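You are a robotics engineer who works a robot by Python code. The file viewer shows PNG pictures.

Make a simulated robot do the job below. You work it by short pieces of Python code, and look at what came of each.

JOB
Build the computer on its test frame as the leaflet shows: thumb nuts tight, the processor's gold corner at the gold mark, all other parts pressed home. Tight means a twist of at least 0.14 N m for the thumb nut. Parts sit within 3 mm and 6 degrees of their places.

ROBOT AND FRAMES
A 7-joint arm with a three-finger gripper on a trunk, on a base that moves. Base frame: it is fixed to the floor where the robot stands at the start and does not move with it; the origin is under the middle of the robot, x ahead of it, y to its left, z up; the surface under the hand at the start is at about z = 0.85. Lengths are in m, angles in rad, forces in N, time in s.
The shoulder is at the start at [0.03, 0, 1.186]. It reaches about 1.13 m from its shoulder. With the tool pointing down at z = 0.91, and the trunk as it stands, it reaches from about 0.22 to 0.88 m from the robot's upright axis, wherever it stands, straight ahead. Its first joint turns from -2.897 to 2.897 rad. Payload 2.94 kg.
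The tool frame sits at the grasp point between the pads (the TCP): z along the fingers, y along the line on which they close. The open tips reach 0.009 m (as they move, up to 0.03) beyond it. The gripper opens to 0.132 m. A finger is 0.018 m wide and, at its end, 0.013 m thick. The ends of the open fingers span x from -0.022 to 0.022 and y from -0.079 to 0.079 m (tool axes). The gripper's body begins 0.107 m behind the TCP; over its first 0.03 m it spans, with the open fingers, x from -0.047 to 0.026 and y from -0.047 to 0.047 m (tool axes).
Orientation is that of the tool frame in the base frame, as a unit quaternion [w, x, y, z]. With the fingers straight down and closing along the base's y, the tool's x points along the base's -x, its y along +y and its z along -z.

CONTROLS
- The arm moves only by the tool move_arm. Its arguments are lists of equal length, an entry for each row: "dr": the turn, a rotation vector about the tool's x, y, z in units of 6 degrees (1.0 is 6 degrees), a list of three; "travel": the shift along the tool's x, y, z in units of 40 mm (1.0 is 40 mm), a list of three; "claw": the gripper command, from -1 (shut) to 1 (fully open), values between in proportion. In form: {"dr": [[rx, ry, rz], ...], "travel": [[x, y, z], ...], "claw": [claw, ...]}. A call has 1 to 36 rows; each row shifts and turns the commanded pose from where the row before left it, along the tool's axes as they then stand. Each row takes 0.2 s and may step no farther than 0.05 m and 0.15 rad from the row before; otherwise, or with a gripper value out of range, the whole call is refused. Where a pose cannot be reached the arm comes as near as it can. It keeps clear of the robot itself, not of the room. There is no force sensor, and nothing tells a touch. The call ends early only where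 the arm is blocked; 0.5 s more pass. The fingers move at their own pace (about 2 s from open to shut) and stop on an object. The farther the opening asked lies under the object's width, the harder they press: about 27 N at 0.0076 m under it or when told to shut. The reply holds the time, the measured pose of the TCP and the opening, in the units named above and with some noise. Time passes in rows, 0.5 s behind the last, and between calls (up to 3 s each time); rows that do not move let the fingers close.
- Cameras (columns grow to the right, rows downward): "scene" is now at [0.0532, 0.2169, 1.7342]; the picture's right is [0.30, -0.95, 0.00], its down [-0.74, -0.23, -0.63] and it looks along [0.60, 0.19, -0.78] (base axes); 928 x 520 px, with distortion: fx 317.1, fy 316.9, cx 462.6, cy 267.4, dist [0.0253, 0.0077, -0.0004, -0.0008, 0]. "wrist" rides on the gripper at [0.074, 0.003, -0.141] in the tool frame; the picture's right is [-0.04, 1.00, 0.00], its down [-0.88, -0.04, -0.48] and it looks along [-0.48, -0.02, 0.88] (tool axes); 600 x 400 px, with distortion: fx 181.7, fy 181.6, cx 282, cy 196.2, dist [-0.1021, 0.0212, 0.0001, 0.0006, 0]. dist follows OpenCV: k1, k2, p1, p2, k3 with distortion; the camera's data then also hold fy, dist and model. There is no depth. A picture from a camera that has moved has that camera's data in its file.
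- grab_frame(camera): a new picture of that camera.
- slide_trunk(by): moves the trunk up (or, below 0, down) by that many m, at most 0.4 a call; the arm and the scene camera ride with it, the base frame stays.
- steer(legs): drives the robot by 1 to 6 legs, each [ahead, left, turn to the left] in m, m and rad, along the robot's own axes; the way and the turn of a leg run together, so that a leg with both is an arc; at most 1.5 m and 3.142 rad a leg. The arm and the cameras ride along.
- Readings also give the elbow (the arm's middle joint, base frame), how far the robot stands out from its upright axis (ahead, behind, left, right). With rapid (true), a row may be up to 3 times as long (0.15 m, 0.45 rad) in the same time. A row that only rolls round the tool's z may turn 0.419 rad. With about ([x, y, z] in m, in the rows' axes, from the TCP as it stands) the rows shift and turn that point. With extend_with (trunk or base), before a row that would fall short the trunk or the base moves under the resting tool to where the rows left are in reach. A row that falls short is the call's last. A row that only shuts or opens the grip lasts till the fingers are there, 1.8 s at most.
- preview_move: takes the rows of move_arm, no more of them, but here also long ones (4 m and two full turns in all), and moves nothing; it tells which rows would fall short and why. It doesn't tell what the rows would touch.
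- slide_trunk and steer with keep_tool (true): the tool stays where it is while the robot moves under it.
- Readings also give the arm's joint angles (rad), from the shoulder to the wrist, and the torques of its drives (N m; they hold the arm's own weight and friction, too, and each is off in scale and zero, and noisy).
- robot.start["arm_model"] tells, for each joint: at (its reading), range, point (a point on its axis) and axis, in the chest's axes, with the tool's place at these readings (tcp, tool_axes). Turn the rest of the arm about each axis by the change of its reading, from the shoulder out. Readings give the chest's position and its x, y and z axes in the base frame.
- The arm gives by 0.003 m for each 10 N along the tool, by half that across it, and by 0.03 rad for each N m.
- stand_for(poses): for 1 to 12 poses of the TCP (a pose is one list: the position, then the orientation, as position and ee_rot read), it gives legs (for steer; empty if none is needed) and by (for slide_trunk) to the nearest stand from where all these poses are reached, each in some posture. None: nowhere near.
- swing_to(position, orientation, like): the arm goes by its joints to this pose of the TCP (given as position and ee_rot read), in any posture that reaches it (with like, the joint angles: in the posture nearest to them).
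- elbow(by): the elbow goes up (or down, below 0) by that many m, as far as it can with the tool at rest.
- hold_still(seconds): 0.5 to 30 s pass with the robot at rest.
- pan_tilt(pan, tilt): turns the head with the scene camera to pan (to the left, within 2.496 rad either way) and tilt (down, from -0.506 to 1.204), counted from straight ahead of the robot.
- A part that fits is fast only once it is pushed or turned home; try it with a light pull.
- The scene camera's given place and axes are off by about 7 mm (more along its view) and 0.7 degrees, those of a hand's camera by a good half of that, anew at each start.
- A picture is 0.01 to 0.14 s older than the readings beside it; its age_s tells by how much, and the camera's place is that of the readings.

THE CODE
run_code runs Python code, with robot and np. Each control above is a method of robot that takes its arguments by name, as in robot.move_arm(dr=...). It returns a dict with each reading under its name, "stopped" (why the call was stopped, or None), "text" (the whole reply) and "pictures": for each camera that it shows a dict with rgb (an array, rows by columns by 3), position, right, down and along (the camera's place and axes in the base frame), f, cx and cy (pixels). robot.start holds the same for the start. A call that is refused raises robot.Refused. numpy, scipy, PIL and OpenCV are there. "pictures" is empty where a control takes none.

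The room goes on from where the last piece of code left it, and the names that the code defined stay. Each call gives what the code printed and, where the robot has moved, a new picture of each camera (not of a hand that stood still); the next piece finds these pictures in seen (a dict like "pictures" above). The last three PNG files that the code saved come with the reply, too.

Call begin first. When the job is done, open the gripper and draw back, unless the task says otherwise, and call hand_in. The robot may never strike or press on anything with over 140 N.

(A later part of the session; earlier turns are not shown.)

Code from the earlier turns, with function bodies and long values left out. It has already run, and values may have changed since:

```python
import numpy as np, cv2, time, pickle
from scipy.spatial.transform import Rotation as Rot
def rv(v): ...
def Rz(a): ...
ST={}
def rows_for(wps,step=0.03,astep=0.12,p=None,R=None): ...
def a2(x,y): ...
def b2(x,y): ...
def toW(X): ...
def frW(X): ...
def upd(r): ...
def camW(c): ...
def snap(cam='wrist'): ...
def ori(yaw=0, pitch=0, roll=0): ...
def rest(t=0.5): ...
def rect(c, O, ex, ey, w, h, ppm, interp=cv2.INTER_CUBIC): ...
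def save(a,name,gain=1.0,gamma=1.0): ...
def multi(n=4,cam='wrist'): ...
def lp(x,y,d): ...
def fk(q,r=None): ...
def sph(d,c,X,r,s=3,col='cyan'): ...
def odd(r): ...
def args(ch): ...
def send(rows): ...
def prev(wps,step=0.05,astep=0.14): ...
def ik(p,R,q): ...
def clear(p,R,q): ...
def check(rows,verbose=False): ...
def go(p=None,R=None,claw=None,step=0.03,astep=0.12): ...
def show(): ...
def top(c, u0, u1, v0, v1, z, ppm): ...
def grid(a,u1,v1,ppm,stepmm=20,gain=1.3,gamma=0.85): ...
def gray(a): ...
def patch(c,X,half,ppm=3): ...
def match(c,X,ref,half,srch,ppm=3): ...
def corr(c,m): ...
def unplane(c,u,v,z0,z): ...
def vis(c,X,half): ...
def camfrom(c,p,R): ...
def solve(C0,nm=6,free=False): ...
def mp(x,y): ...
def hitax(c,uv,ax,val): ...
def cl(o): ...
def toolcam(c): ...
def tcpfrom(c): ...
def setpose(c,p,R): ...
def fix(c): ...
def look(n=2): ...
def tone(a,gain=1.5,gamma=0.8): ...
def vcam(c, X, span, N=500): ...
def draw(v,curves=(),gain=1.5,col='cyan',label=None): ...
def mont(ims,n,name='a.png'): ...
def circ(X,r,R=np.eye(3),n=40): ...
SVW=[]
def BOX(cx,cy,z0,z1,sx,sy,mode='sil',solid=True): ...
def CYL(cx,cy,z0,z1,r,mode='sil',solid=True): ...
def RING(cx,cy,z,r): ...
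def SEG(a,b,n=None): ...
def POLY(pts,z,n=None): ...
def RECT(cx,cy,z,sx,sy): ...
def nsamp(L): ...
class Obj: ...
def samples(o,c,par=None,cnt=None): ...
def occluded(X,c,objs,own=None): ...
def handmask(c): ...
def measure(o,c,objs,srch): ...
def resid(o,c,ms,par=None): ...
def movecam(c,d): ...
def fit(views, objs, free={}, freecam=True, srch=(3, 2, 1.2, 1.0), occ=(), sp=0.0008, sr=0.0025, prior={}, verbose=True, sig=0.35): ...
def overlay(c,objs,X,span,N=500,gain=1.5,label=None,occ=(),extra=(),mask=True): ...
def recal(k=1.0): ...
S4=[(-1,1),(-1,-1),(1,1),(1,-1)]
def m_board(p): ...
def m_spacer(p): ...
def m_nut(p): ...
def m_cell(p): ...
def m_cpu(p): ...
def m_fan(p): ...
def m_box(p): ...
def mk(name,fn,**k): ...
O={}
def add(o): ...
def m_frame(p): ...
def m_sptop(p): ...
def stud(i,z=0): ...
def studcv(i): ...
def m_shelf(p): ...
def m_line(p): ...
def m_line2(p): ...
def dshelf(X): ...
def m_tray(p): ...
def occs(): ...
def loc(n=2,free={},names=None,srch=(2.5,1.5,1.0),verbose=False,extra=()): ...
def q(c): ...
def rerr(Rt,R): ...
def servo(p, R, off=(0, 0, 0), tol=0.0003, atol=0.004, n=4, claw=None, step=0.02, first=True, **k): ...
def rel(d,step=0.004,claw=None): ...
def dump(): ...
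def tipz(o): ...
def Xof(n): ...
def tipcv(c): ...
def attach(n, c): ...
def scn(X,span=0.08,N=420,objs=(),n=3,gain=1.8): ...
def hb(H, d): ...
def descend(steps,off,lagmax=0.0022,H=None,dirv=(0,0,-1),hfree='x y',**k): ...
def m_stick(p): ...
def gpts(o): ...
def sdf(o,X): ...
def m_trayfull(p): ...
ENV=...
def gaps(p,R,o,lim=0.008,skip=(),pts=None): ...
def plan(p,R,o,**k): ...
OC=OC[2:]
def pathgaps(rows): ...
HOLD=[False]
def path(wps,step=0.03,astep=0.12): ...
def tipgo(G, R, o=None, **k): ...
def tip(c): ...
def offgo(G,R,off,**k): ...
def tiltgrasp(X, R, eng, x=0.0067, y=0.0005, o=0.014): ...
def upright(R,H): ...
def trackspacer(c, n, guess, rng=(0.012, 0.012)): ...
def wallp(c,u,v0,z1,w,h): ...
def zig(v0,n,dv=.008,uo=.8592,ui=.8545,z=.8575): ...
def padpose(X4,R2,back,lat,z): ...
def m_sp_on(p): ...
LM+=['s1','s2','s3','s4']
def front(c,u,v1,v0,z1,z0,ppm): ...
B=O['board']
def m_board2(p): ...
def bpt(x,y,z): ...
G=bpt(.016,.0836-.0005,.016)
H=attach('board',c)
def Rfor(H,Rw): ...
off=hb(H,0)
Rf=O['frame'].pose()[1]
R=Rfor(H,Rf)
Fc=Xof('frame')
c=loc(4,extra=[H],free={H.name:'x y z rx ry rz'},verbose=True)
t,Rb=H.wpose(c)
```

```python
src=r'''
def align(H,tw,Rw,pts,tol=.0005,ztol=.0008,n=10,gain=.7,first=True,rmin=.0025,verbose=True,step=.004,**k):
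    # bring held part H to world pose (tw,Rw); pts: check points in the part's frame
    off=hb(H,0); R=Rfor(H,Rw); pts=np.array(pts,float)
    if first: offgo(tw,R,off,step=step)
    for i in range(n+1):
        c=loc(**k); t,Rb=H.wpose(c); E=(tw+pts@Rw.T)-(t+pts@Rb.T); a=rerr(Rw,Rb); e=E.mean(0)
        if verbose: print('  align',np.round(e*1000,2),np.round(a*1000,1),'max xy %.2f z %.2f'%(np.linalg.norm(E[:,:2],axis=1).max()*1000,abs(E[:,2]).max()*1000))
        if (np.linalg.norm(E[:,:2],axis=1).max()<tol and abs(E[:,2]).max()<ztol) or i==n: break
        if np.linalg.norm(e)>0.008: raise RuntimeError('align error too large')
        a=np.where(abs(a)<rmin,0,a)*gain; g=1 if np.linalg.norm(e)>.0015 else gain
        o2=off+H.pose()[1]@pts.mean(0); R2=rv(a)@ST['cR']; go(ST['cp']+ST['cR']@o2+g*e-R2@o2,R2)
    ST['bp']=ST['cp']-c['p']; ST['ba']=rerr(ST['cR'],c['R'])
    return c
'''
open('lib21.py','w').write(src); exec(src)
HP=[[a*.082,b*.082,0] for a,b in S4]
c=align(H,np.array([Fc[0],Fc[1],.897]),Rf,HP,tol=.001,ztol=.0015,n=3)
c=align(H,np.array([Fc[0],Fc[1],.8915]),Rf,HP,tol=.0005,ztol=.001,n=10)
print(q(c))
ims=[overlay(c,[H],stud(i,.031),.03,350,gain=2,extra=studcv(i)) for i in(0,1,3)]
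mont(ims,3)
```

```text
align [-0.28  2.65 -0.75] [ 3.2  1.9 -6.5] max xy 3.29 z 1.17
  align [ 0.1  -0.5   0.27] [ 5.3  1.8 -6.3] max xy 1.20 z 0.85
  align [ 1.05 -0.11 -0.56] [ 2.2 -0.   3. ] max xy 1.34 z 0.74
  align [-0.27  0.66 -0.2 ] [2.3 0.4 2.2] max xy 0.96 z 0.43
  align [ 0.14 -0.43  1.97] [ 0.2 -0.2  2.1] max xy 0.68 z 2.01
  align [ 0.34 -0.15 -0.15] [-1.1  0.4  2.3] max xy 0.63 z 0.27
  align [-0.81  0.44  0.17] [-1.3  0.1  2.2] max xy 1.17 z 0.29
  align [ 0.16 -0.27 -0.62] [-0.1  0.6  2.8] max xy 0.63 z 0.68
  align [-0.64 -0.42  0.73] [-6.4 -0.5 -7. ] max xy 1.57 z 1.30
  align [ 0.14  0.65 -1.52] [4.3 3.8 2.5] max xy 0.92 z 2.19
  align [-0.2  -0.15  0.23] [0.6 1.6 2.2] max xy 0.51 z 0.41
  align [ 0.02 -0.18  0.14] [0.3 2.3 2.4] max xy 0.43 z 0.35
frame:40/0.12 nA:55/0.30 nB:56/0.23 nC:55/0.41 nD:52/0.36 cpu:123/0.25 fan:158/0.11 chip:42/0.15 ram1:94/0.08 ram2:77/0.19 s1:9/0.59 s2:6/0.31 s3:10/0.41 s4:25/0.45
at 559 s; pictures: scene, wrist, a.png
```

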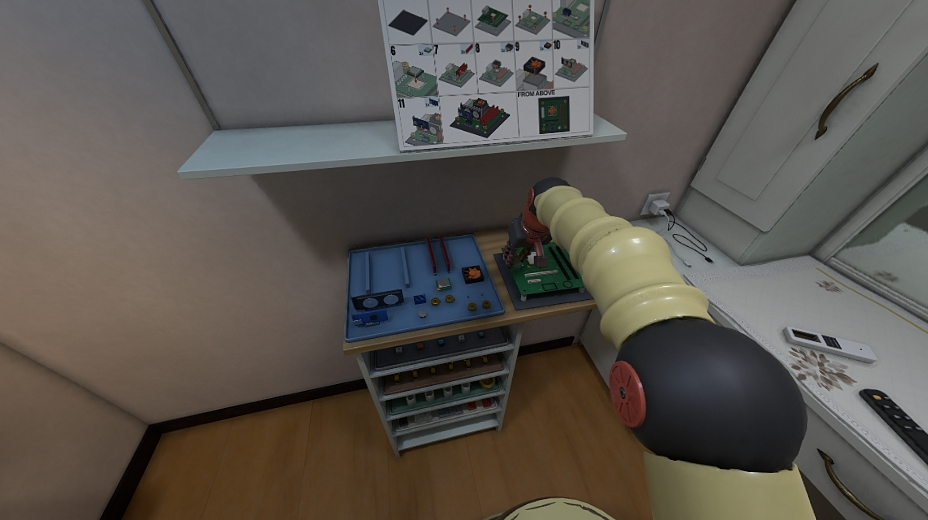

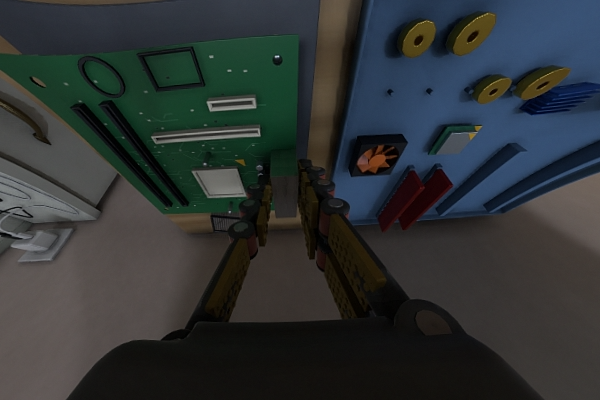

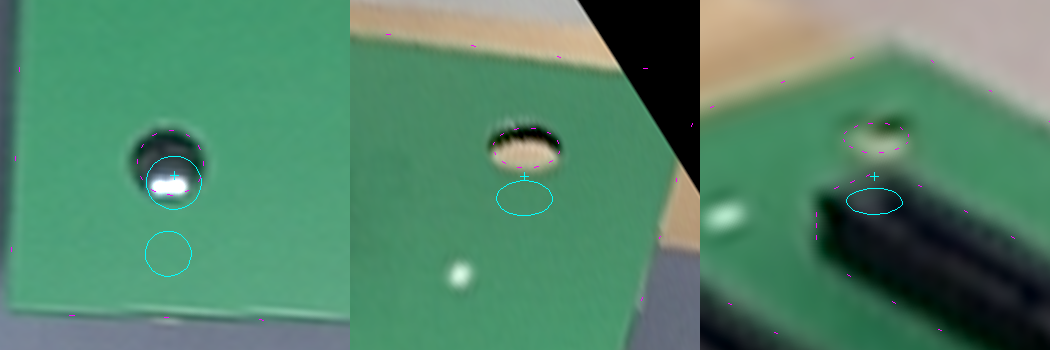

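```python
c,ok=descend([.0015]*5+[.003]*2,hb(H,0),H=H,hfree='z rx ry',lagmax=.002)
if ok: c,ok=descend([.002,.0015,.0015,.0015],hb(H,0),H=H,hfree='z rx ry',lagmax=.002)
t,Rb=H.wpose(c); print(t,np.degrees(Rot.from_matrix(Rb).as_rotvec()))
ims=[overlay(c,[],stud(i,.025),.04,350,gain=2,extra=studcv(i)) for i in(0,1,3)]
mont(ims,3)
```

```text
[ 628.46 -306.77  889.77] lag -0.10 dtau [-0.4 -0.3  0.3] o 0.0226 [0.09 0.79 0.37]
[ 628.44 -306.88  889.85] lag 1.49 dtau [ 1.   0.4 -0. ] o 0.0226 [0.09 0.86 0.42]
[ 628.   -307.14  887.32] lag 0.46 dtau [ 0.5 -0.2 -0.3] o 0.0226 [ 0.09 -0.3  -0.28]
[ 627.55 -307.49  885.68] lag 0.32 dtau [ 0.2  0.5 -0. ] o 0.0226 [ 0.07 -0.1  -0.55]
[ 627.79 -307.15  883.58] lag -0.28 dtau [ 0.  -0.1  0.3] o 0.0226 [ 0.11 -0.12 -0.57]
[ 627.84 -307.36  880.72] lag -0.14 dtau [ 0.7 -0.2  0.6] o 0.0226 [ 0.1  -0.18 -0.64]
[ 628.25 -307.21  877.41] lag -0.45 dtau [-0.4  0.5 -0.2] o 0.0226 [ 0.12  0.21 -0.48]
[ 628.43 -307.07  876.48] lag 1.07 dtau [0.  0.1 0.5] o 0.0226 [ 0.13  0.25 -0.54]
[ 628.41 -307.56  875.43] lag 1.52 dtau [1.3 0.7 1.1] o 0.0226 [ 0.09  0.27 -0.45]
[ 628.47 -307.18  875.37] lag 2.96 dtau [3.4 2.  2.5] o 0.0226 [ 0.13  0.64 -0.08]
[ 0.6285 -0.3072  0.8754] [-0.0776  0.0508 -0.9744]
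at 564 s; pictures: scene, wrist, a.png
```

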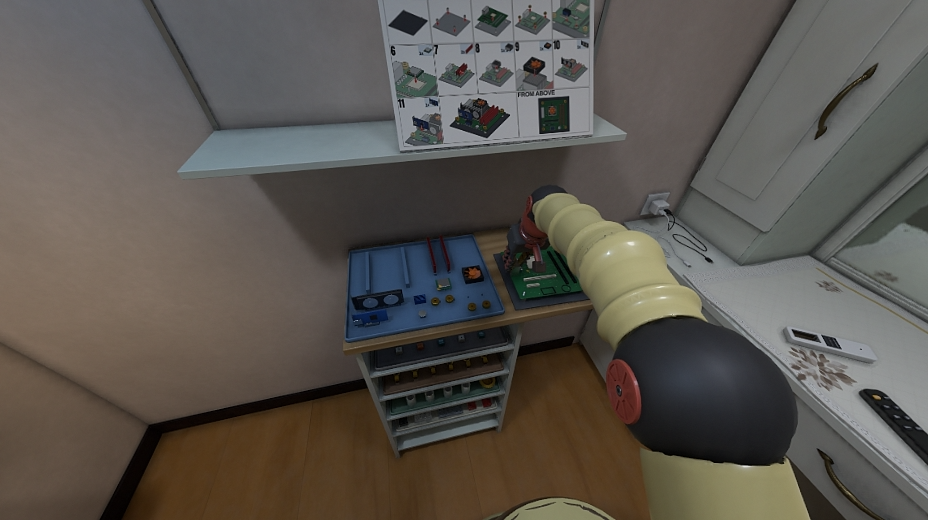

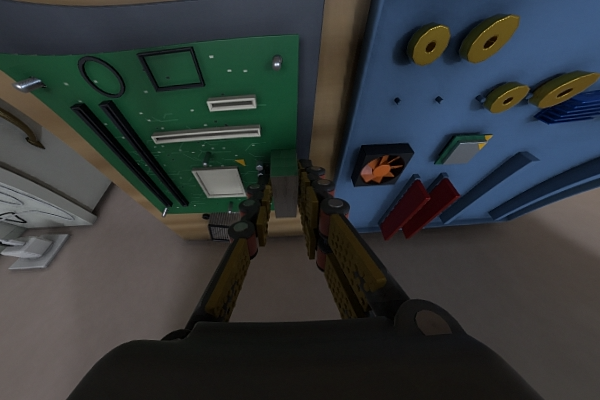

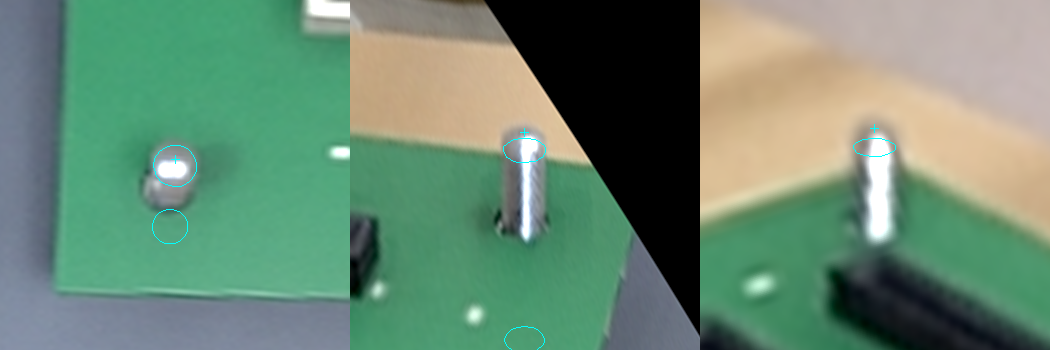

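```python
rel([0,0,.002]); go(claw=cl(.034)); HOLD[0]=False
B.par.update(x=t[0],y=t[1],z=.8753,rz=np.radians(-.97),rx=0,ry=0,t=.002,rh=.003,nuts=1)
rel([-.004,0,.012],step=.003); rel([-.02,0,.03],step=.008)
for n in('s1','s2','s3','s4'): LM.remove(n)
LM.append('board')
tipgo([.58,-.26,.95],ori(0,10)); go(claw=1); NV=[]
for p,o in [([0.65,-0.31,0.95],(0,20)),([0.57,-0.31,0.96],(0,0)),([0.58,-0.30,0.965],(70,5)),([0.58,-0.27,0.965],(-70,5)),([0.58,-0.17,0.97],(0,5))]:
    go(p,ori(*o),astep=.14); rest(); NV.append(loc(2,free={'board':'x y z rz'}))
fit(NV,[O[n] for n in LM],{'board':'x y z rz rx ry'},srch=(1.5,1),occ=OC+[O['hs']],sp=.0006,sr=.002); B.par.update(rx=0,ry=0); dump()
mont([overlay(NV[1],[B,O['frame']],[.63,-.307,.87],.28,600,extra=sum([studcv(i)[1:] for i in range(4)],[])),draw(vcam(SVW[2],Xof('nD')-[0,0.02,.006],.07,600),gain=2.5)],2)
```

```text
board x=628.54(0.08) y=-306.88(0.07) z=874.98(0.11) rz=-0.95(0.03)d rx=0.12(0.06)d ry=0.03(0.06)d n 2823 med 0.16
at 585 s; pictures: scene, wrist, a.png
```

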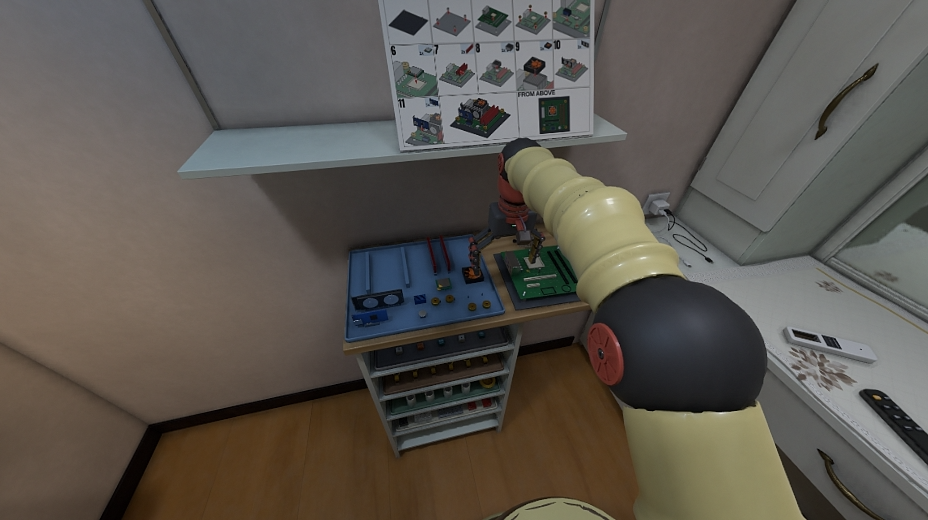

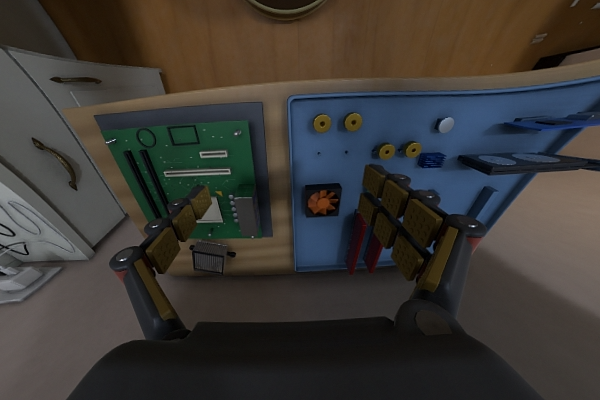

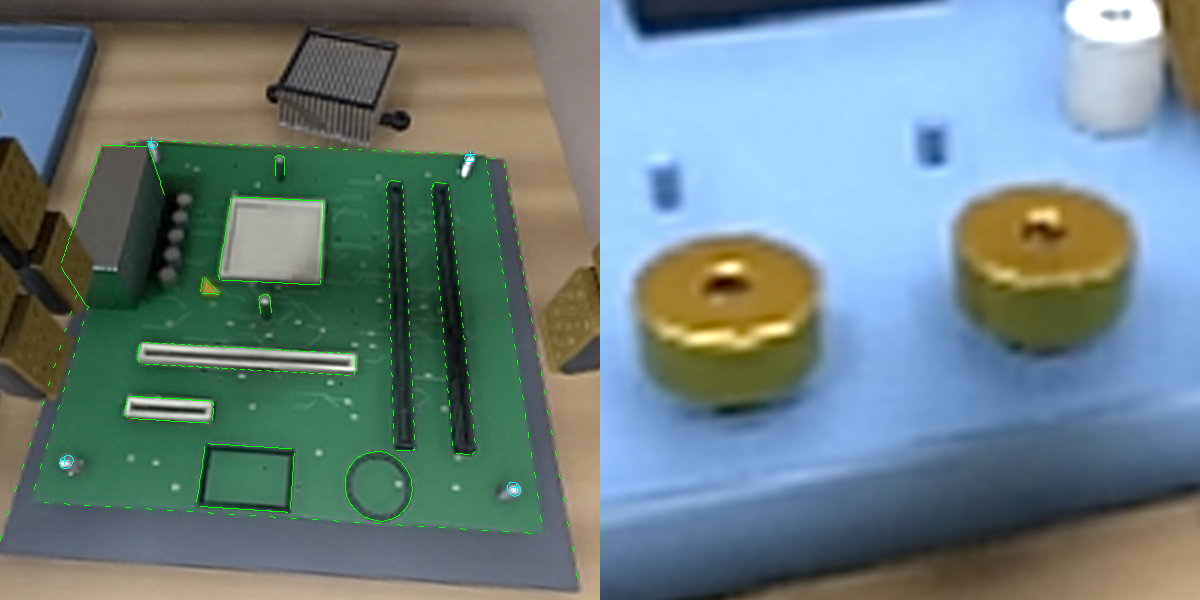

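```python
src=r'''
def m_nut(p): return [CYL(0,0,-p['h'],0,p['r'],'sil'),CYL(0,0,-.0143,-p['h'],.007,'none')]+([] if p.get('on') else [RING(0,0,0,p['rh'])])
def bestyaw(f,o,yaws,skip=()):
    out=[]
    for y in yaws:
        p,R=f(y); g=gaps(p,R,o,lim=.02,skip=skip); k=min(g,key=g.get) if g else None; out.append((y,g.get(k,20),k))
    return out
'''
open('lib22.py','w').write(src); exec(src)
for n in('nA','nB','nC','nD'): O[n].fn=m_nut; O[n].par.update(h=.0093,r=.0103)
tR=Rz(np.radians(1.26))
def m_peg(p): return [CYL(0,0,-.007,0,.0018,'none')]
ENV+=[mk('peg%d'%i,m_peg,x=x,y=y,z=859.5) for i,(x,y) in enumerate([(583.5,-9.5),(584.3,-47.3),(585.2,-85.2),(586,-123)])]
X=Xof('nC'); GO=np.array([.0002,.0009,0])
print(bestyaw(lambda y:(X-[0,0,.007]-ori(y)@(GO+[0,0,tipz(.028)]),ori(y)),.028,range(-180,181,30),skip=['nC','floor','table']))
```

```text
[(-180, -0.3, 'nD'), (-150, 0.5, 'nD'), (-120, -1.4, 'rims'), (-90, -0.8, 'rims'), (-60, -1.4, 'rims'), (-30, -3.9, 'nD'), (0, 1.9, 'nD'), (30, -3.1, 'nD'), (60, -1.9, 'rims'), (90, 0.7, 'rims'), (120, -2.0, 'rims'), (150, -1.4, 'rims'), (180, -0.3, 'nD')]
at 585 s; pictures: none, as the robot has not moved
```

```python
src=r'''
def pick_nut_vertical(n,yaw,o=.027,eng=.007):
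    global H,c
    R=ori(yaw); X=Xof(n); off=np.array([.0002,.0007,tipz(o)])
    tipgo(X+[0,0,.04],R,o); c=servo(X+[0,0,.008],R,off=off,tol=.0008,n=1,free={n:'x y'},verbose=True,step=.01); X=Xof(n)
    c=servo(X-[0,0,eng],R,off=off,tol=.0006,n=3,step=.004); print(gaps(c['p'],c['R'],o))
    go(claw=cl(.012)); rest(.5); show(); LM.remove(n); c=loc(3); H=attach(n,c); print(H); O[n].par['z']=0; HOLD[0]=True
    fit([c],[H],{H.name:'x y'},freecam=False,srch=(2,1.2,1))
    rel([0,0,.012],step=.003); rel([0,0,.035],step=.015); c=loc(3); h=H.copy(); fit([c],[h],{h.name:'x y'},freecam=False,srch=(2,1.2,1)); H=h
'''
open('lib22.py','a').write(src); exec(src)
pick_nut_vertical('nC',0)
mont([overlay(c,[H],H.wpose(c)[0],.05,450,gain=2,extra=tipcv(c)),scn(H.wpose(c)[0],.06,450)],2)
```

```text
nC x=544.82(0.17) y=-123.21(0.17) n 56 med 0.17
  servo [ 0.1  -1.32  1.02] [  3.1 -10.7   3.3] sd [0.08 0.12 0.09]
nC x=544.83(0.17) y=-123.11(0.17) n 56 med 0.19
  servo [-0.61 -0.08  0.41] [ 2.8 -9.8  3.3] sd [0.08 0.12 0.09]
  servo [-0.1   0.65  0.28] [-1.2  3.5 -2.8] sd [0.06 0.09 0.08]
  servo [ 0.23 -0.46 -0.72] [-0.4  7.5 -5.5] sd [0.06 0.09 0.08]
  servo [-0.5  -0.41 -0.08] [-0.3  6.9 -5.8] sd [0.06 0.09 0.08]
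  servo [-0.14  0.5   0.37] [-0.4  7.1 -5.6] sd [0.06 0.09 0.08]
{'rims': 5.9, 'floor': 6.8, 'nC': 2.5, 'nD': 2.6}
p [ 0.5454 -0.1255  0.8898] err mm [ 1.1 -2.3 -2.5] rot [ 0.003 -0.005  0.004] open 0.0205 q [-0.01 -0.3   1.18  1.02  0.01  1.23 -0.  ] clr 0.087
nC_h x=0.00 y=1.02 z=23.51 rx=0.00d ry=0.00d rz=0.00d h=9.30 r=10.30 rh=2.72
nC_h x=-0.20(0.17) y=1.41(0.23) n 38 med 0.25
nC_h x=0.08(0.17) y=1.71(0.18) n 38 med 0.23
at 595 s; pictures: scene, wrist, a.png
```

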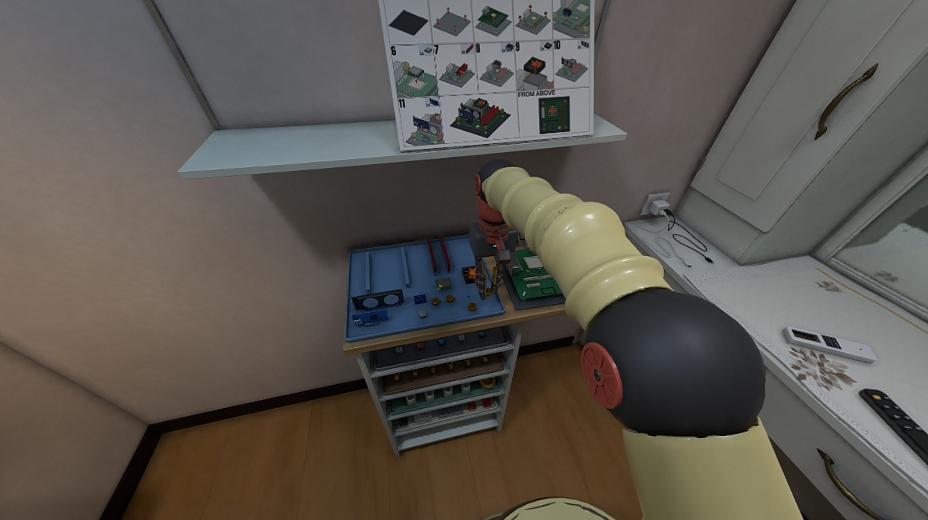

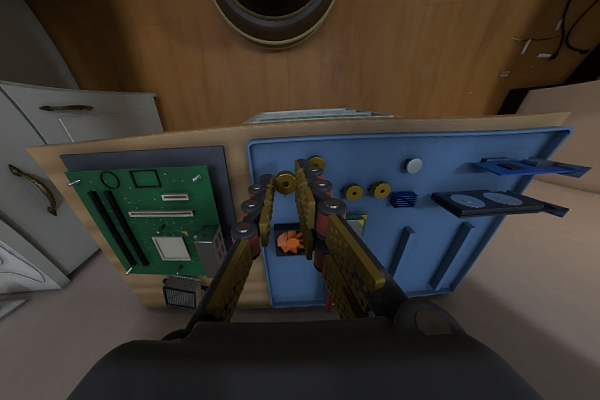

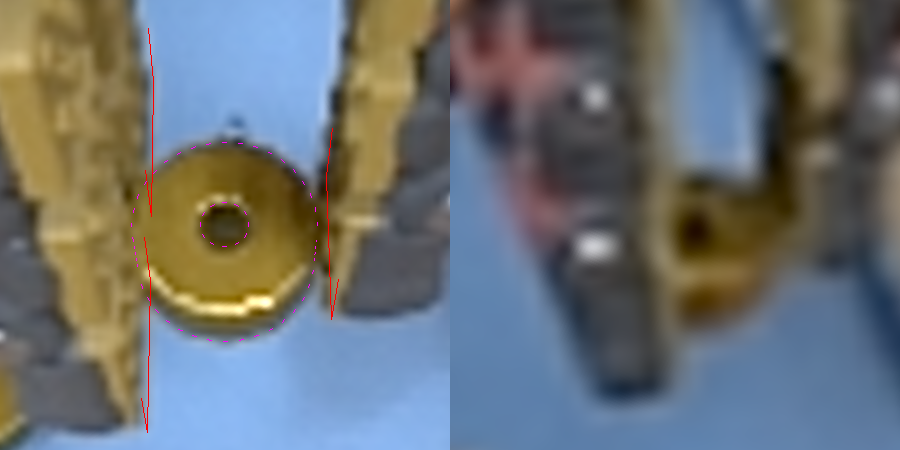

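```python
O['frame'].par['h']=.0315
S=stud(0,.0315); off=hb(H,.0143); print(S)
offgo([S[0],S[1]+.03,.915],ori(70),off,step=.015,astep=.14); R=ori(145); offgo(S+[0,0,.012],R,off,step=.015,astep=.14)
c=servo(S+[0,0,.003],R,off=off,step=.004,tol=.0004,n=4,extra=[H]); print(q(c)); show()
i1=overlay(c,[H],S,.05,450,extra=studcv(0),gain=2)
c,ok=descend([.0015]*4+[.002]*5,off,H=H,lagmax=.002)
mont([i1,overlay(c,[H],S,.05,450,extra=studcv(0),gain=2),scn(S,.06,450)],3)
```

```text
[ 0.5476 -0.2242  0.8881]
  servo [ 1.1  -0.96 -0.8 ] [-5.5 -7.5  3. ] sd [0.07 0.06 0.09]
  servo [-0.99  0.08 -0.36] [-5.6 -7.4  3. ] sd [0.07 0.06 0.08]
  servo [0.21 0.3  0.36] [-5.4 -7.1  2.9] sd [0.07 0.07 0.09]
  servo [0.13 0.38 0.31] [-5.5 -7.1  3. ] sd [0.07 0.07 0.09]
  servo [ 0.07 -0.09 -0.05] [-5.5 -7.2  3.3] sd [0.07 0.06 0.09]
frame:38/0.19 nA:56/0.19 nB:56/0.26 nD:42/0.14 cell:31/0.16 cpu:122/0.16 fan:160/0.09 chip:56/0.39 ram1:40/0.07 ram2:55/0.31 board:457/0.26 nC_h:39/0.22
p [ 0.5485 -0.2242  0.9281] err mm [ 0.3 -2.1 -2.4] rot [ 0.004 -0.002 -0.   ] open 0.0205 q [ 0.17 -0.25  1.11  0.96  0.    1.32 -2.7 ] clr 0.075
[ 547.64 -223.56  889.47] lag -0.18 dtau [0.4 0.1 0.6] o 0.0205 [ 0.02 -0.02]
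[ 547.56 -223.49  888.04] lag -0.11 dtau [0.3 0.3 0.5] o 0.0205 [ 0.01 -0.03]
[ 547.62 -224.18  887.18] lag 0.53 dtau [-0.1  0.8  1.6] o 0.0205 [0.07 0.01]
[ 547.45 -224.47  884.99] lag -0.16 dtau [0.1 0.3 1. ] o 0.0205 [ 0.09 -0.02]
[ 547.39 -224.01  883.12] lag -0.03 dtau [0.4 0.3 0.8] o 0.0205 [ 0.16 -0.06]
[ 547.35 -224.19  881.4 ] lag 0.25 dtau [0.7 0.  0.9] o 0.0205 [ 0.3  -0.17]
[ 547.61 -223.92  879.69] lag 0.54 dtau [1.3 0.4 0.9] o 0.0205 [ 0.31 -0.27]
[ 547.91 -224.16  877.96] lag 0.81 dtau [0.4 0.2 2.1] o 0.0205 [ 0.47 -0.21]
[ 547.91 -224.14  877.96] lag 2.81 dtau [3.4 1.7 1.6] o 0.0205 [ 0.45 -0.18]
at 607 s; pictures: scene, wrist, a.png
```

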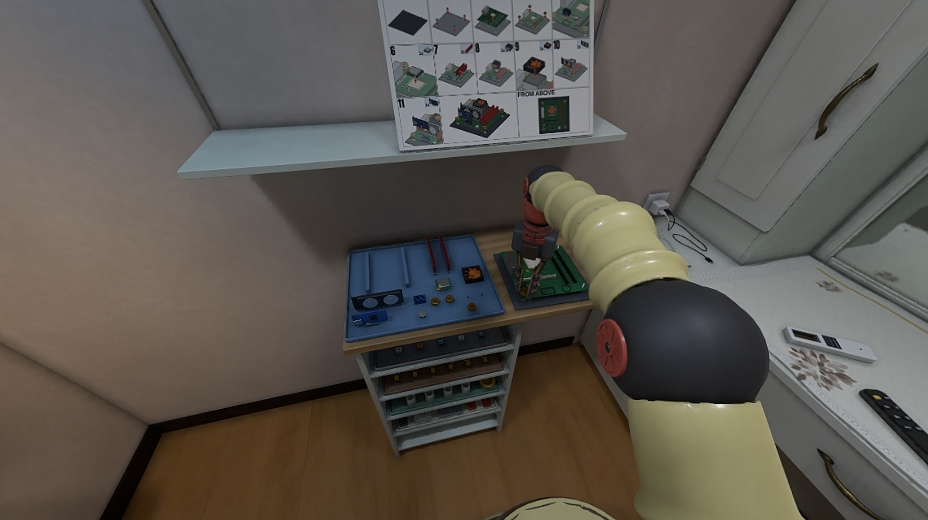

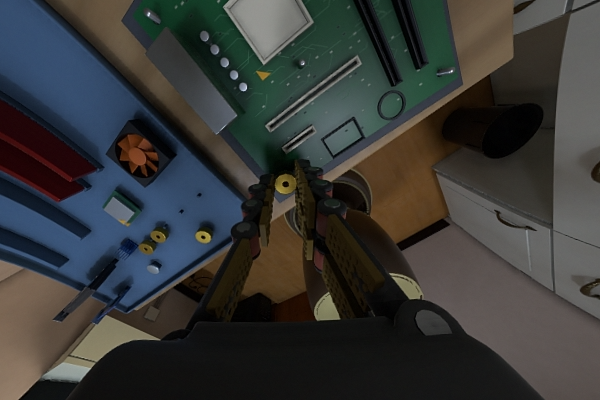

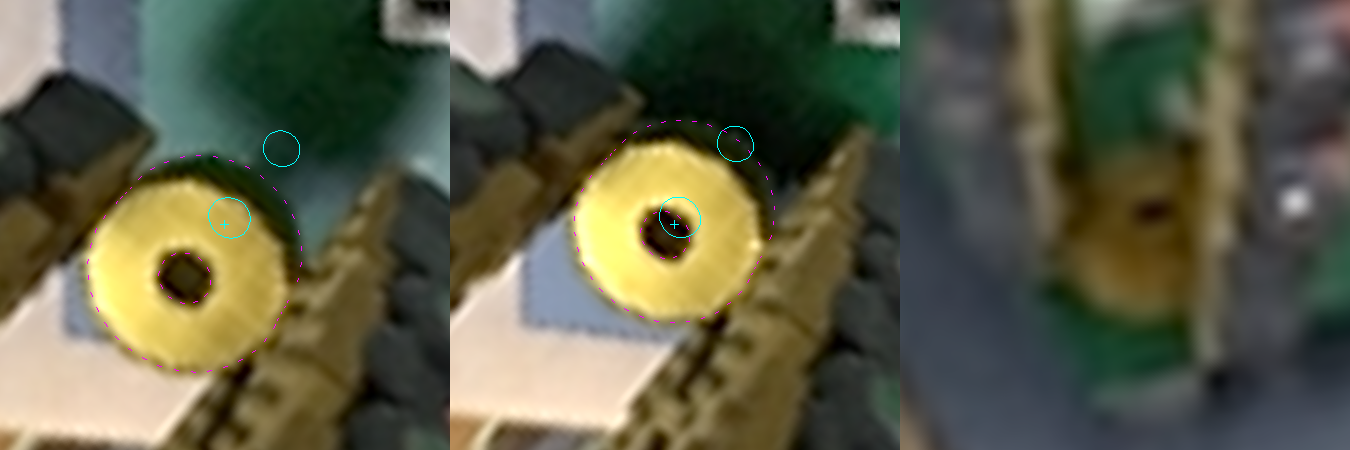

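```python
src=r'''
def twist(ang,off,dz=0,astep=.10,claw=None,ctr=None):
    # turn about the vertical through the tool point off (degrees, + = anticlockwise)
    n=max(1,int(np.ceil(abs(np.radians(ang))/astep))); P=ST['cp']+ST['cR']@off if ctr is None else ctr; p0=ST['cp']; R0=ST['cR']; wp=[]
    for i in range(1,n+1):
        Q=Rz(np.radians(ang)*i/n); wp.append((P+Q@(p0-P)+[0,0,dz*i/n],Q@R0,ST['claw'] if claw is None else claw))
    rows=rows_for(wp,.03,.14); check(rows); return send(rows)
def taus(n=4):
    T=[ST['tau']]
    for i in range(n-1): rest(.5); T.append(ST['tau'])
    return np.mean(T,0)
def yawof(R): return np.degrees(np.arctan2(-R[0,1],R[1,1]))
'''
open('lib23.py','w').write(src); exec(src)
rel([0,0,.0008]); print('tau',taus(6))
for i in range(7):
    twist(-40,off,dz=-.00015); t7=ST['tau'][6]; T=taus(3); h=H.copy(); c=loc(free={h.name:'x y'},extra=[h]); x=c['p']+c['R']@off
    print(round(yawof(c['R']),1),np.round(x*1000,2),'cmdz %.2f'%((ST['cp']-ST['bp']+ST['cR']@off)[2]*1000),'tau7 %.3f'%T[6],np.round(T[1:4],1),'o',ST['open'],'%.2f %.2f'%(h.par['x']*1000,h.par['y']*1000),q(c)[:16])
    if abs(T[6])>.3: break
mont([overlay(c,[H],S,.05,450,extra=studcv(0),gain=2),scn(S,.06,450)],2)
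```

```text
tau [ -0.4583 -19.3467 -22.615  -13.1733   0.675   -0.11    -0.0933]
104.8 [ 547.79 -224.29  878.13] cmdz 875.80 tau7 -0.147 [-20.4 -23.3 -13.4] o 0.0205 0.45 1.91 frame:24/0.06 nD
64.9 [ 547.74 -224.19  877.94] cmdz 875.65 tau7 -0.160 [-19.1 -22.9 -14.1] o 0.0205 0.32 1.97 frame:32/0.15 cp
25.0 [ 547.68 -224.08  877.61] cmdz 875.50 tau7 -0.070 [-20.  -23.5 -13.4] o 0.0205 0.25 1.97 frame:33/0.16 nA
-14.9 [ 547.73 -223.8   877.48] cmdz 875.35 tau7 -0.073 [-20.  -23.6 -13.8] o 0.0205 -0.49 1.75 frame:4/0.17 nA:
-54.8 [ 547.62 -224.1   877.61] cmdz 875.20 tau7 -0.073 [-21.1 -23.6 -12.8] o 0.0205 0.29 1.54 frame:2/0.15 nB:
-94.8 [ 547.67 -224.08  877.33] cmdz 875.05 tau7 -0.053 [-19.8 -22.9 -12.1] o 0.0205 0.43 2.00 frame:16/0.07 nD
-135.0 [ 547.65 -223.86  877.44] cmdz 874.90 tau7 -0.073 [-20.1 -23.1 -12.5] o 0.0205 0.37 1.94 frame:27/0.06 nB
at 628 s; pictures: scene, wrist, a.png
```

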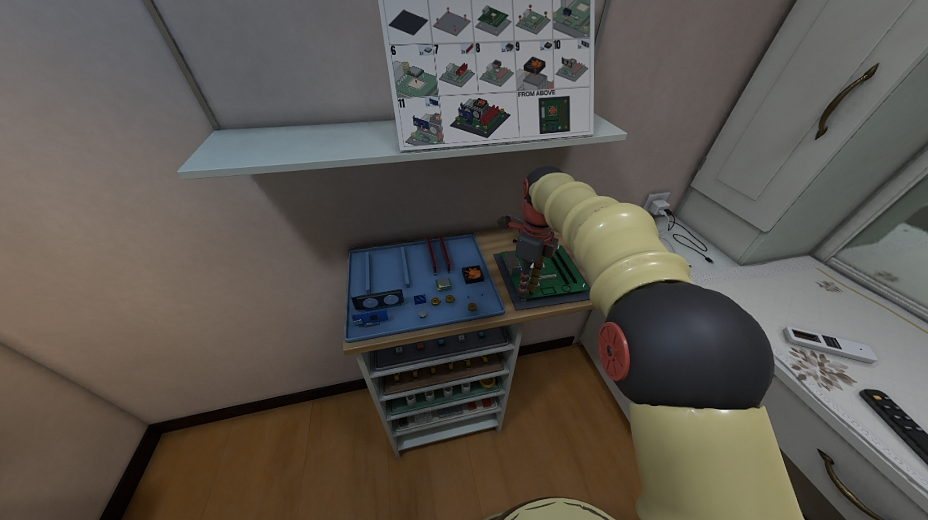

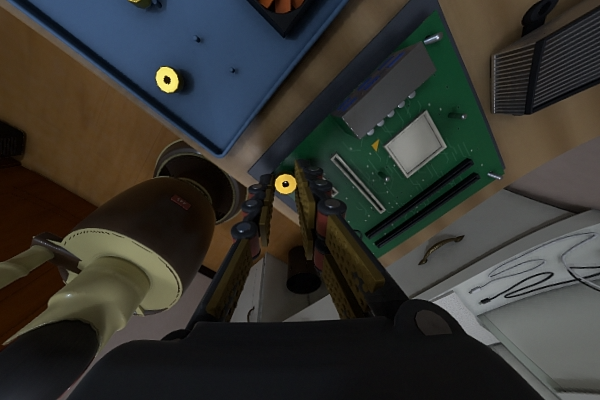

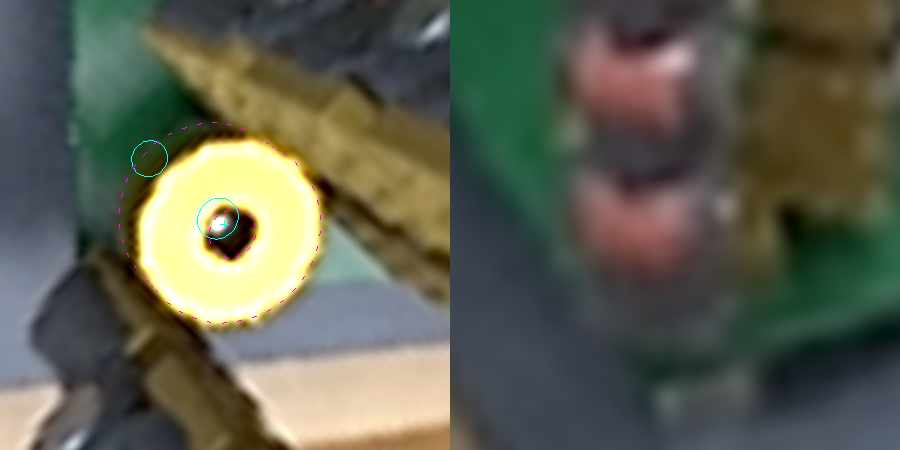

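```python
src=r'''
def regrip_vertical(i,zb,yaw0,sq=.0155):
    # zb: height of the nut's underside
    global c
    rel([0,0,.0015]); go(claw=cl(.027)); HOLD[0]=False
    twist(yaw0-yawof(ST['cR']),NOFF,dz=.0005,astep=.14)
    S=stud(i,0); S[2]=zb
    c=servo(S,ori(yaw0),off=NOFF,tol=.0006,n=3,first=False)
    go(claw=cl(sq)); HOLD[0]=True
def stroke(n,da,pitch=.001,t0=-.09,lim=.11,ns=3):
    global c
    for k in range(n):
        twist(-da,NOFF,dz=-pitch*da/360); T=taus(ns); c=loc(1); x=c['p']+c['R']@NOFF
        print(round(yawof(c['R']),1),round(yawof(rv(-ST['ba'])@ST['cR']),1),np.round(x*1000,2),'tau7 %.3f'%(T[6]-t0),'o',ST['open'])
        if abs(T[6]-t0)>lim:
            T=taus(8); print('  again %.3f'%(T[6]-t0))
            if abs(T[6]-t0)>lim: return x[2],True
    return x[2],False
'''
open('lib23.py','a').write(src); exec(src)
NOFF=np.array([.0003,.0018,off[2]])
zb=.8774
regrip_vertical(0,zb,148); rel([0,0,-.001]); zb,tight=stroke(7,44)
if not tight:
    regrip_vertical(0,zb,148); rel([0,0,-.001]); zb,tight=stroke(10,30.5)
mont([overlay(c,[],S,.05,450,extra=studcv(0),gain=1.5),scn(S,.06,450)],2)
```

```text
servo [-0.01  0.71 -0.46] [-4.2 -3.4 -6.5] sd [0.06 0.06 0.08]
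  servo [ 0.06  0.3  -0.02] [-3.7 -5.4 -7.7] sd [0.06 0.06 0.08]
104.6 104.4 [ 547.43 -224.05  877.09] tau7 0.017 o 0.0204
60.2 60.4 [ 547.53 -223.83  876.96] tau7 0.047 o 0.0204
16.5 16.4 [ 547.87 -223.59  876.56] tau7 -0.023 o 0.0204
-27.7 -27.6 [ 548.09 -223.84  876.51] tau7 0.050 o 0.0204
-71.5 -71.6 [ 548.09 -224.19  876.64] tau7 0.003 o 0.0204
-115.8 -115.6 [ 547.74 -224.02  876.88] tau7 -0.003 o 0.0204
-159.6 -159.6 [ 547.71 -224.3   876.75] tau7 0.050 o 0.0204
  servo [-0.79  0.54 -1.81] [ -2.8  -2.6 -11.5] sd [0.06 0.06 0.08]
  servo [ 0.17 -0.63 -0.66] [-2.2 -2.4 -1.5] sd [0.06 0.06 0.08]
  servo [ 0.55 -0.48  0.25] [-2.4 -3.5 -1.8] sd [0.06 0.06 0.08]
  servo [ 0.58 -0.4   0.24] [-2.6 -3.4 -1.8] sd [0.06 0.06 0.08]
117.3 117.6 [ 547.71 -224.29  875.83] tau7 -0.010 o 0.0205
86.9 87.1 [ 547.42 -224.4   875.97] tau7 0.040 o 0.0205
56.4 56.6 [ 547.28 -224.26  875.72] tau7 -0.060 o 0.0205
26.0 26.1 [ 547.33 -224.01  875.28] tau7 0.060 o 0.0205
-4.6 -4.4 [ 547.52 -223.78  875.03] tau7 0.043 o 0.0205
-35.1 -34.9 [ 547.57 -223.76  875.09] tau7 -0.013 o 0.0205
-65.7 -65.4 [ 547.68 -223.73  875.14] tau7 -0.040 o 0.0205
-95.9 -95.9 [ 547.91 -224.02  874.85] tau7 0.013 o 0.0205
-126.1 -126.4 [ 547.87 -223.91  875.1 ] tau7 0.063 o 0.0205
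-156.9 -156.9 [ 547.9  -224.26  874.92] tau7 0.010 o 0.0205
at 698 s; pictures: scene, wrist, a.png
```

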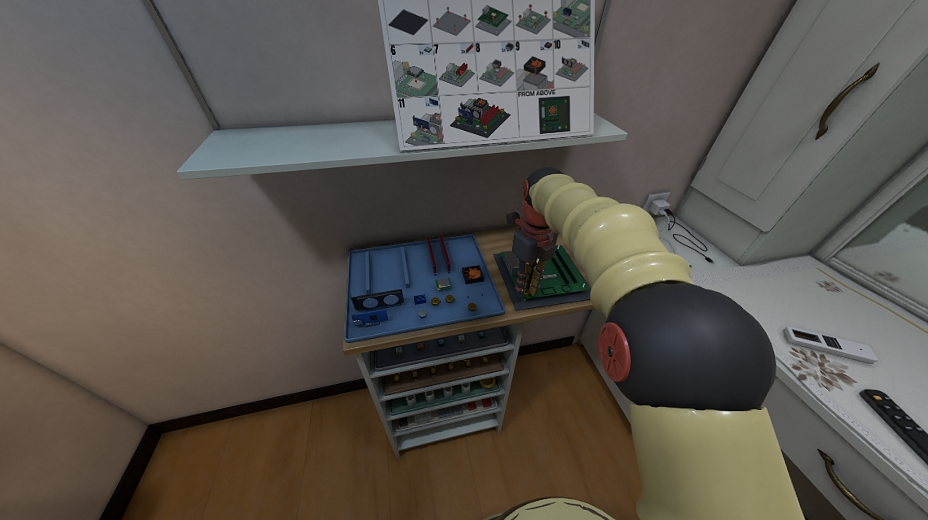

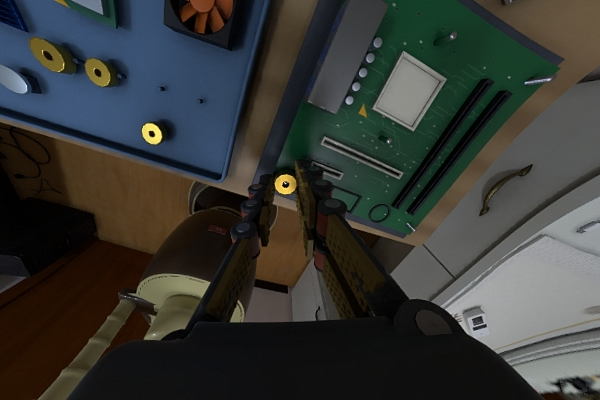

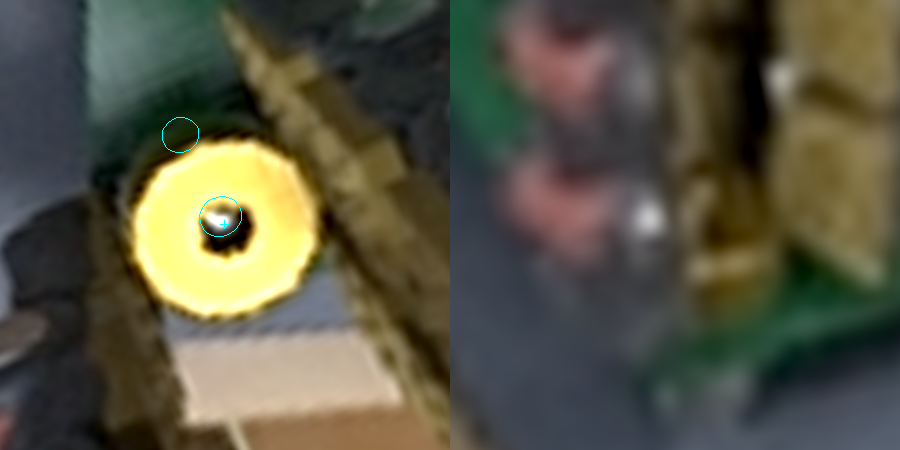

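```python
src=r'''
def regrip_vertical(n,i,yaw0,sq=.0155):
    global c
    rel([0,0,.0015]); go(claw=cl(.028)); HOLD[0]=False
    N=O[n]; S=stud(i,0); N.par.update(x=S[0],y=S[1],on=1,rx=0,ry=0); N.R0=np.eye(3); V=[]
    y=yawof(ST['cR']); 
    for k in range(3):
        V.append(loc(2)); twist((yaw0-y)/3,NOFF,astep=.14)
    V.append(loc(2))
    fit(V,[N],{n:'x y z'},freecam=False,srch=(2,1.2,1),occ=[B]); S[2]=N.par['z']-.0143
    c=servo(S+[0,0,.0003],ori(yaw0),off=NOFF,tol=.0006,n=3,first=False)
    go(claw=cl(sq)); HOLD[0]=True
'''
open('lib23.py','a').write(src); exec(src)
O['nC'].par['z']=.890
regrip_vertical('nC',0,148); rel([0,0,-.0007]); zb,tight=stroke(15,20.3)
mont([overlay(c,[],S,.05,450,extra=studcv(0),gain=1.5),scn(S,.06,450)],2)
```

```text
nC x=547.86(0.11) y=-224.27(0.10) z=889.86(0.23) n 146 med 0.27
  servo [-0.07  0.36 -1.63] [  0.1  -3.3 -14.5] sd [0.06 0.06 0.08]
  servo [0.32 0.37 0.63] [ 1.8  2.6 -2.9] sd [0.06 0.06 0.08]
  servo [ 0.23 -0.22  0.65] [ 2.2  3.3 -2.8] sd [0.06 0.06 0.08]
  servo [-0.79 -0.26 -0.06] [ 2.1  3.4 -2.9] sd [0.06 0.06 0.08]
127.8 127.9 [ 547.48 -225.13  876.  ] tau7 0.120 o 0.0204
  again 0.044
107.7 107.6 [ 547.07 -225.05  875.95] tau7 0.047 o 0.0204
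87.3 87.3 [ 546.72 -224.86  875.97] tau7 0.043 o 0.0204
66.8 67.0 [ 546.69 -224.41  875.7 ] tau7 0.030 o 0.0204
46.6 46.7 [ 546.63 -223.92  875.8 ] tau7 0.047 o 0.0204
26.3 26.4 [ 546.82 -223.52  875.55] tau7 -0.017 o 0.0204
6.2 6.1 [ 547.05 -223.22  875.29] tau7 0.023 o 0.0204
-14.1 -14.2 [ 547.42 -222.82  875.24] tau7 0.013 o 0.0204
-34.5 -34.5 [ 547.71 -223.14  875.32] tau7 -0.013 o 0.0204
-54.7 -54.8 [ 547.99 -223.28  875.38] tau7 0.030 o 0.0204
-75.1 -75.1 [ 548.37 -223.43  875.16] tau7 0.010 o 0.0204
-95.5 -95.4 [ 548.5  -223.63  875.24] tau7 0.057 o 0.0204
-115.8 -115.7 [ 548.56 -223.77  875.44] tau7 0.050 o 0.0204
-135.8 -136.0 [ 548.61 -224.12  875.37] tau7 0.033 o 0.0204
-156.4 -156.3 [ 548.51 -224.63  875.24] tau7 0.067 o 0.0204
at 748 s; pictures: scene, wrist, a.png
```

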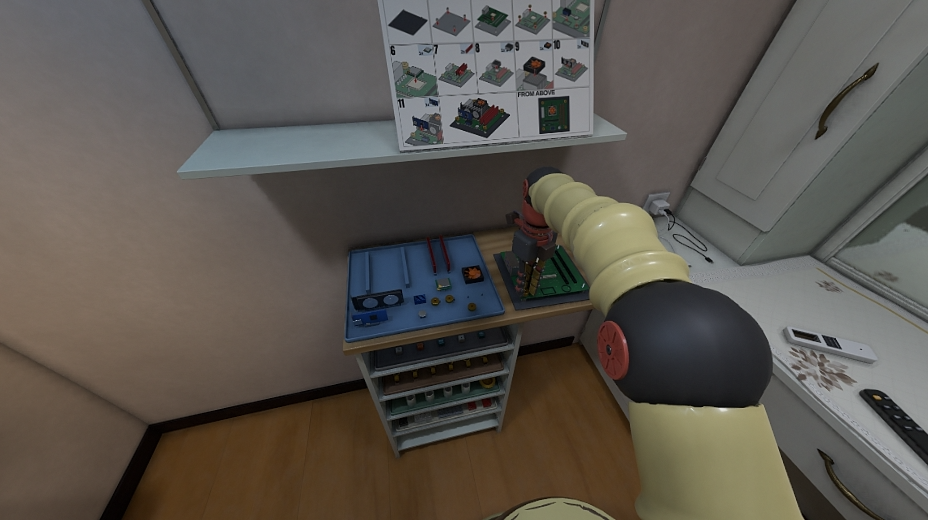

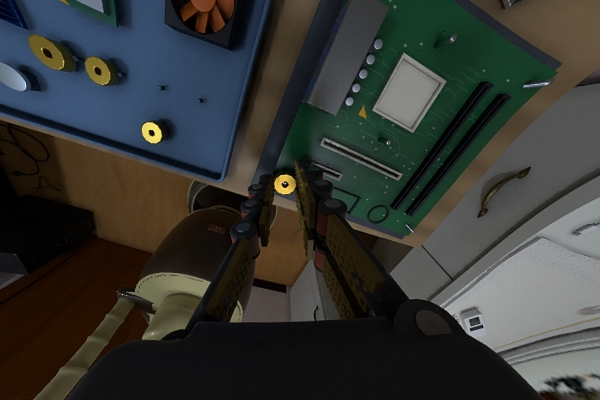

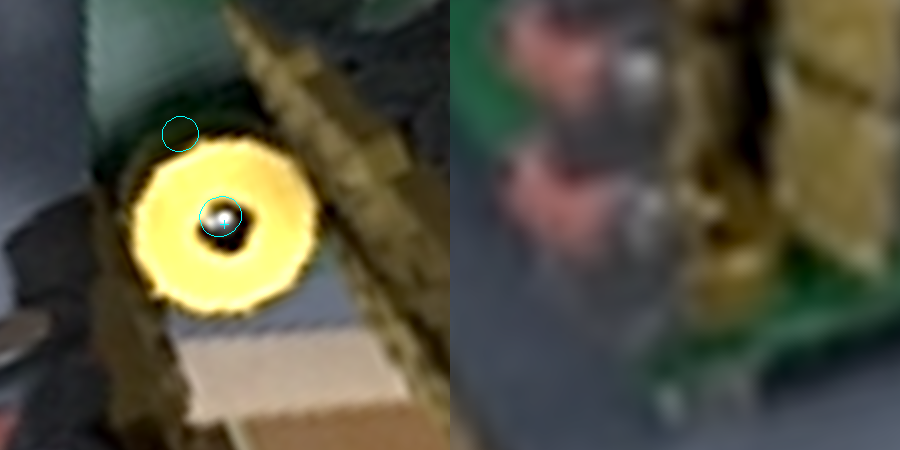

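```python
regrip_vertical('nC',0,148); rel([0,0,-.0007]); zb,tight=stroke(20,15.2)
print(q(c))
```

```text
nC x=547.94(0.09) y=-224.21(0.09) z=889.26(0.22) n 159 med 0.24
  servo [-0.05 -0.03 -1.61] [  0.9  -0.3 -23.6] sd [0.06 0.06 0.08]
  servo [ 0.31 -0.21 -0.25] [-3.7 -0.1  0.3] sd [0.06 0.06 0.08]
132.5 132.8 [ 547.08 -224.07  875.65] tau7 0.023 o 0.0206
117.6 117.6 [ 547.17 -223.94  875.62] tau7 0.080 o 0.0206
102.0 102.4 [ 547.31 -223.91  875.72] tau7 0.053 o 0.0206
86.8 87.2 [ 547.28 -223.89  875.81] tau7 0.093 o 0.0206
71.6 72.0 [ 547.4  -223.75  875.55] tau7 -0.000 o 0.0206
56.2 56.8 [ 547.54 -223.65  875.4 ] tau7 0.020 o 0.0206
41.2 41.6 [ 547.61 -223.58  875.42] tau7 -0.030 o 0.0206
26.0 26.4 [ 547.75 -223.69  875.17] tau7 0.097 o 0.0206
10.7 11.2 [ 547.67 -223.7   875.02] tau7 0.003 o 0.0206
-4.6 -4.0 [ 547.74 -223.63  874.97] tau7 0.037 o 0.0206
-19.6 -19.2 [ 547.96 -223.71  874.86] tau7 0.073 o 0.0206
-34.8 -34.4 [ 547.98 -223.98  875.07] tau7 -0.037 o 0.0206
-50.1 -49.6 [ 548.03 -223.99  874.86] tau7 -0.017 o 0.0206
-65.4 -64.8 [ 547.71 -223.83  874.92] tau7 0.043 o 0.0206
-80.5 -80.0 [ 548.13 -224.06  874.61] tau7 0.030 o 0.0206
-95.7 -95.2 [ 547.97 -224.16  874.64] tau7 -0.007 o 0.0206
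-110.8 -110.4 [ 547.83 -224.    875.09] tau7 0.033 o 0.0206
-126.0 -125.6 [ 547.9  -224.13  875.36] tau7 0.130 o 0.0206
  again 0.085
-141.4 -140.8 [ 547.9  -224.3   875.15] tau7 0.043 o 0.0206
-156.5 -156.0 [ 548.16 -224.48  874.94] tau7 0.063 o 0.0206
frame:35/0.42 nA:56/0.26 nB:56/0.30 nD:56/0.43 cell:28/0.15 cpu:38/0.34 fan:69/0.20 chip:14/0.06 board:470/0.27
at 803 s; pictures: scene, wrist
```

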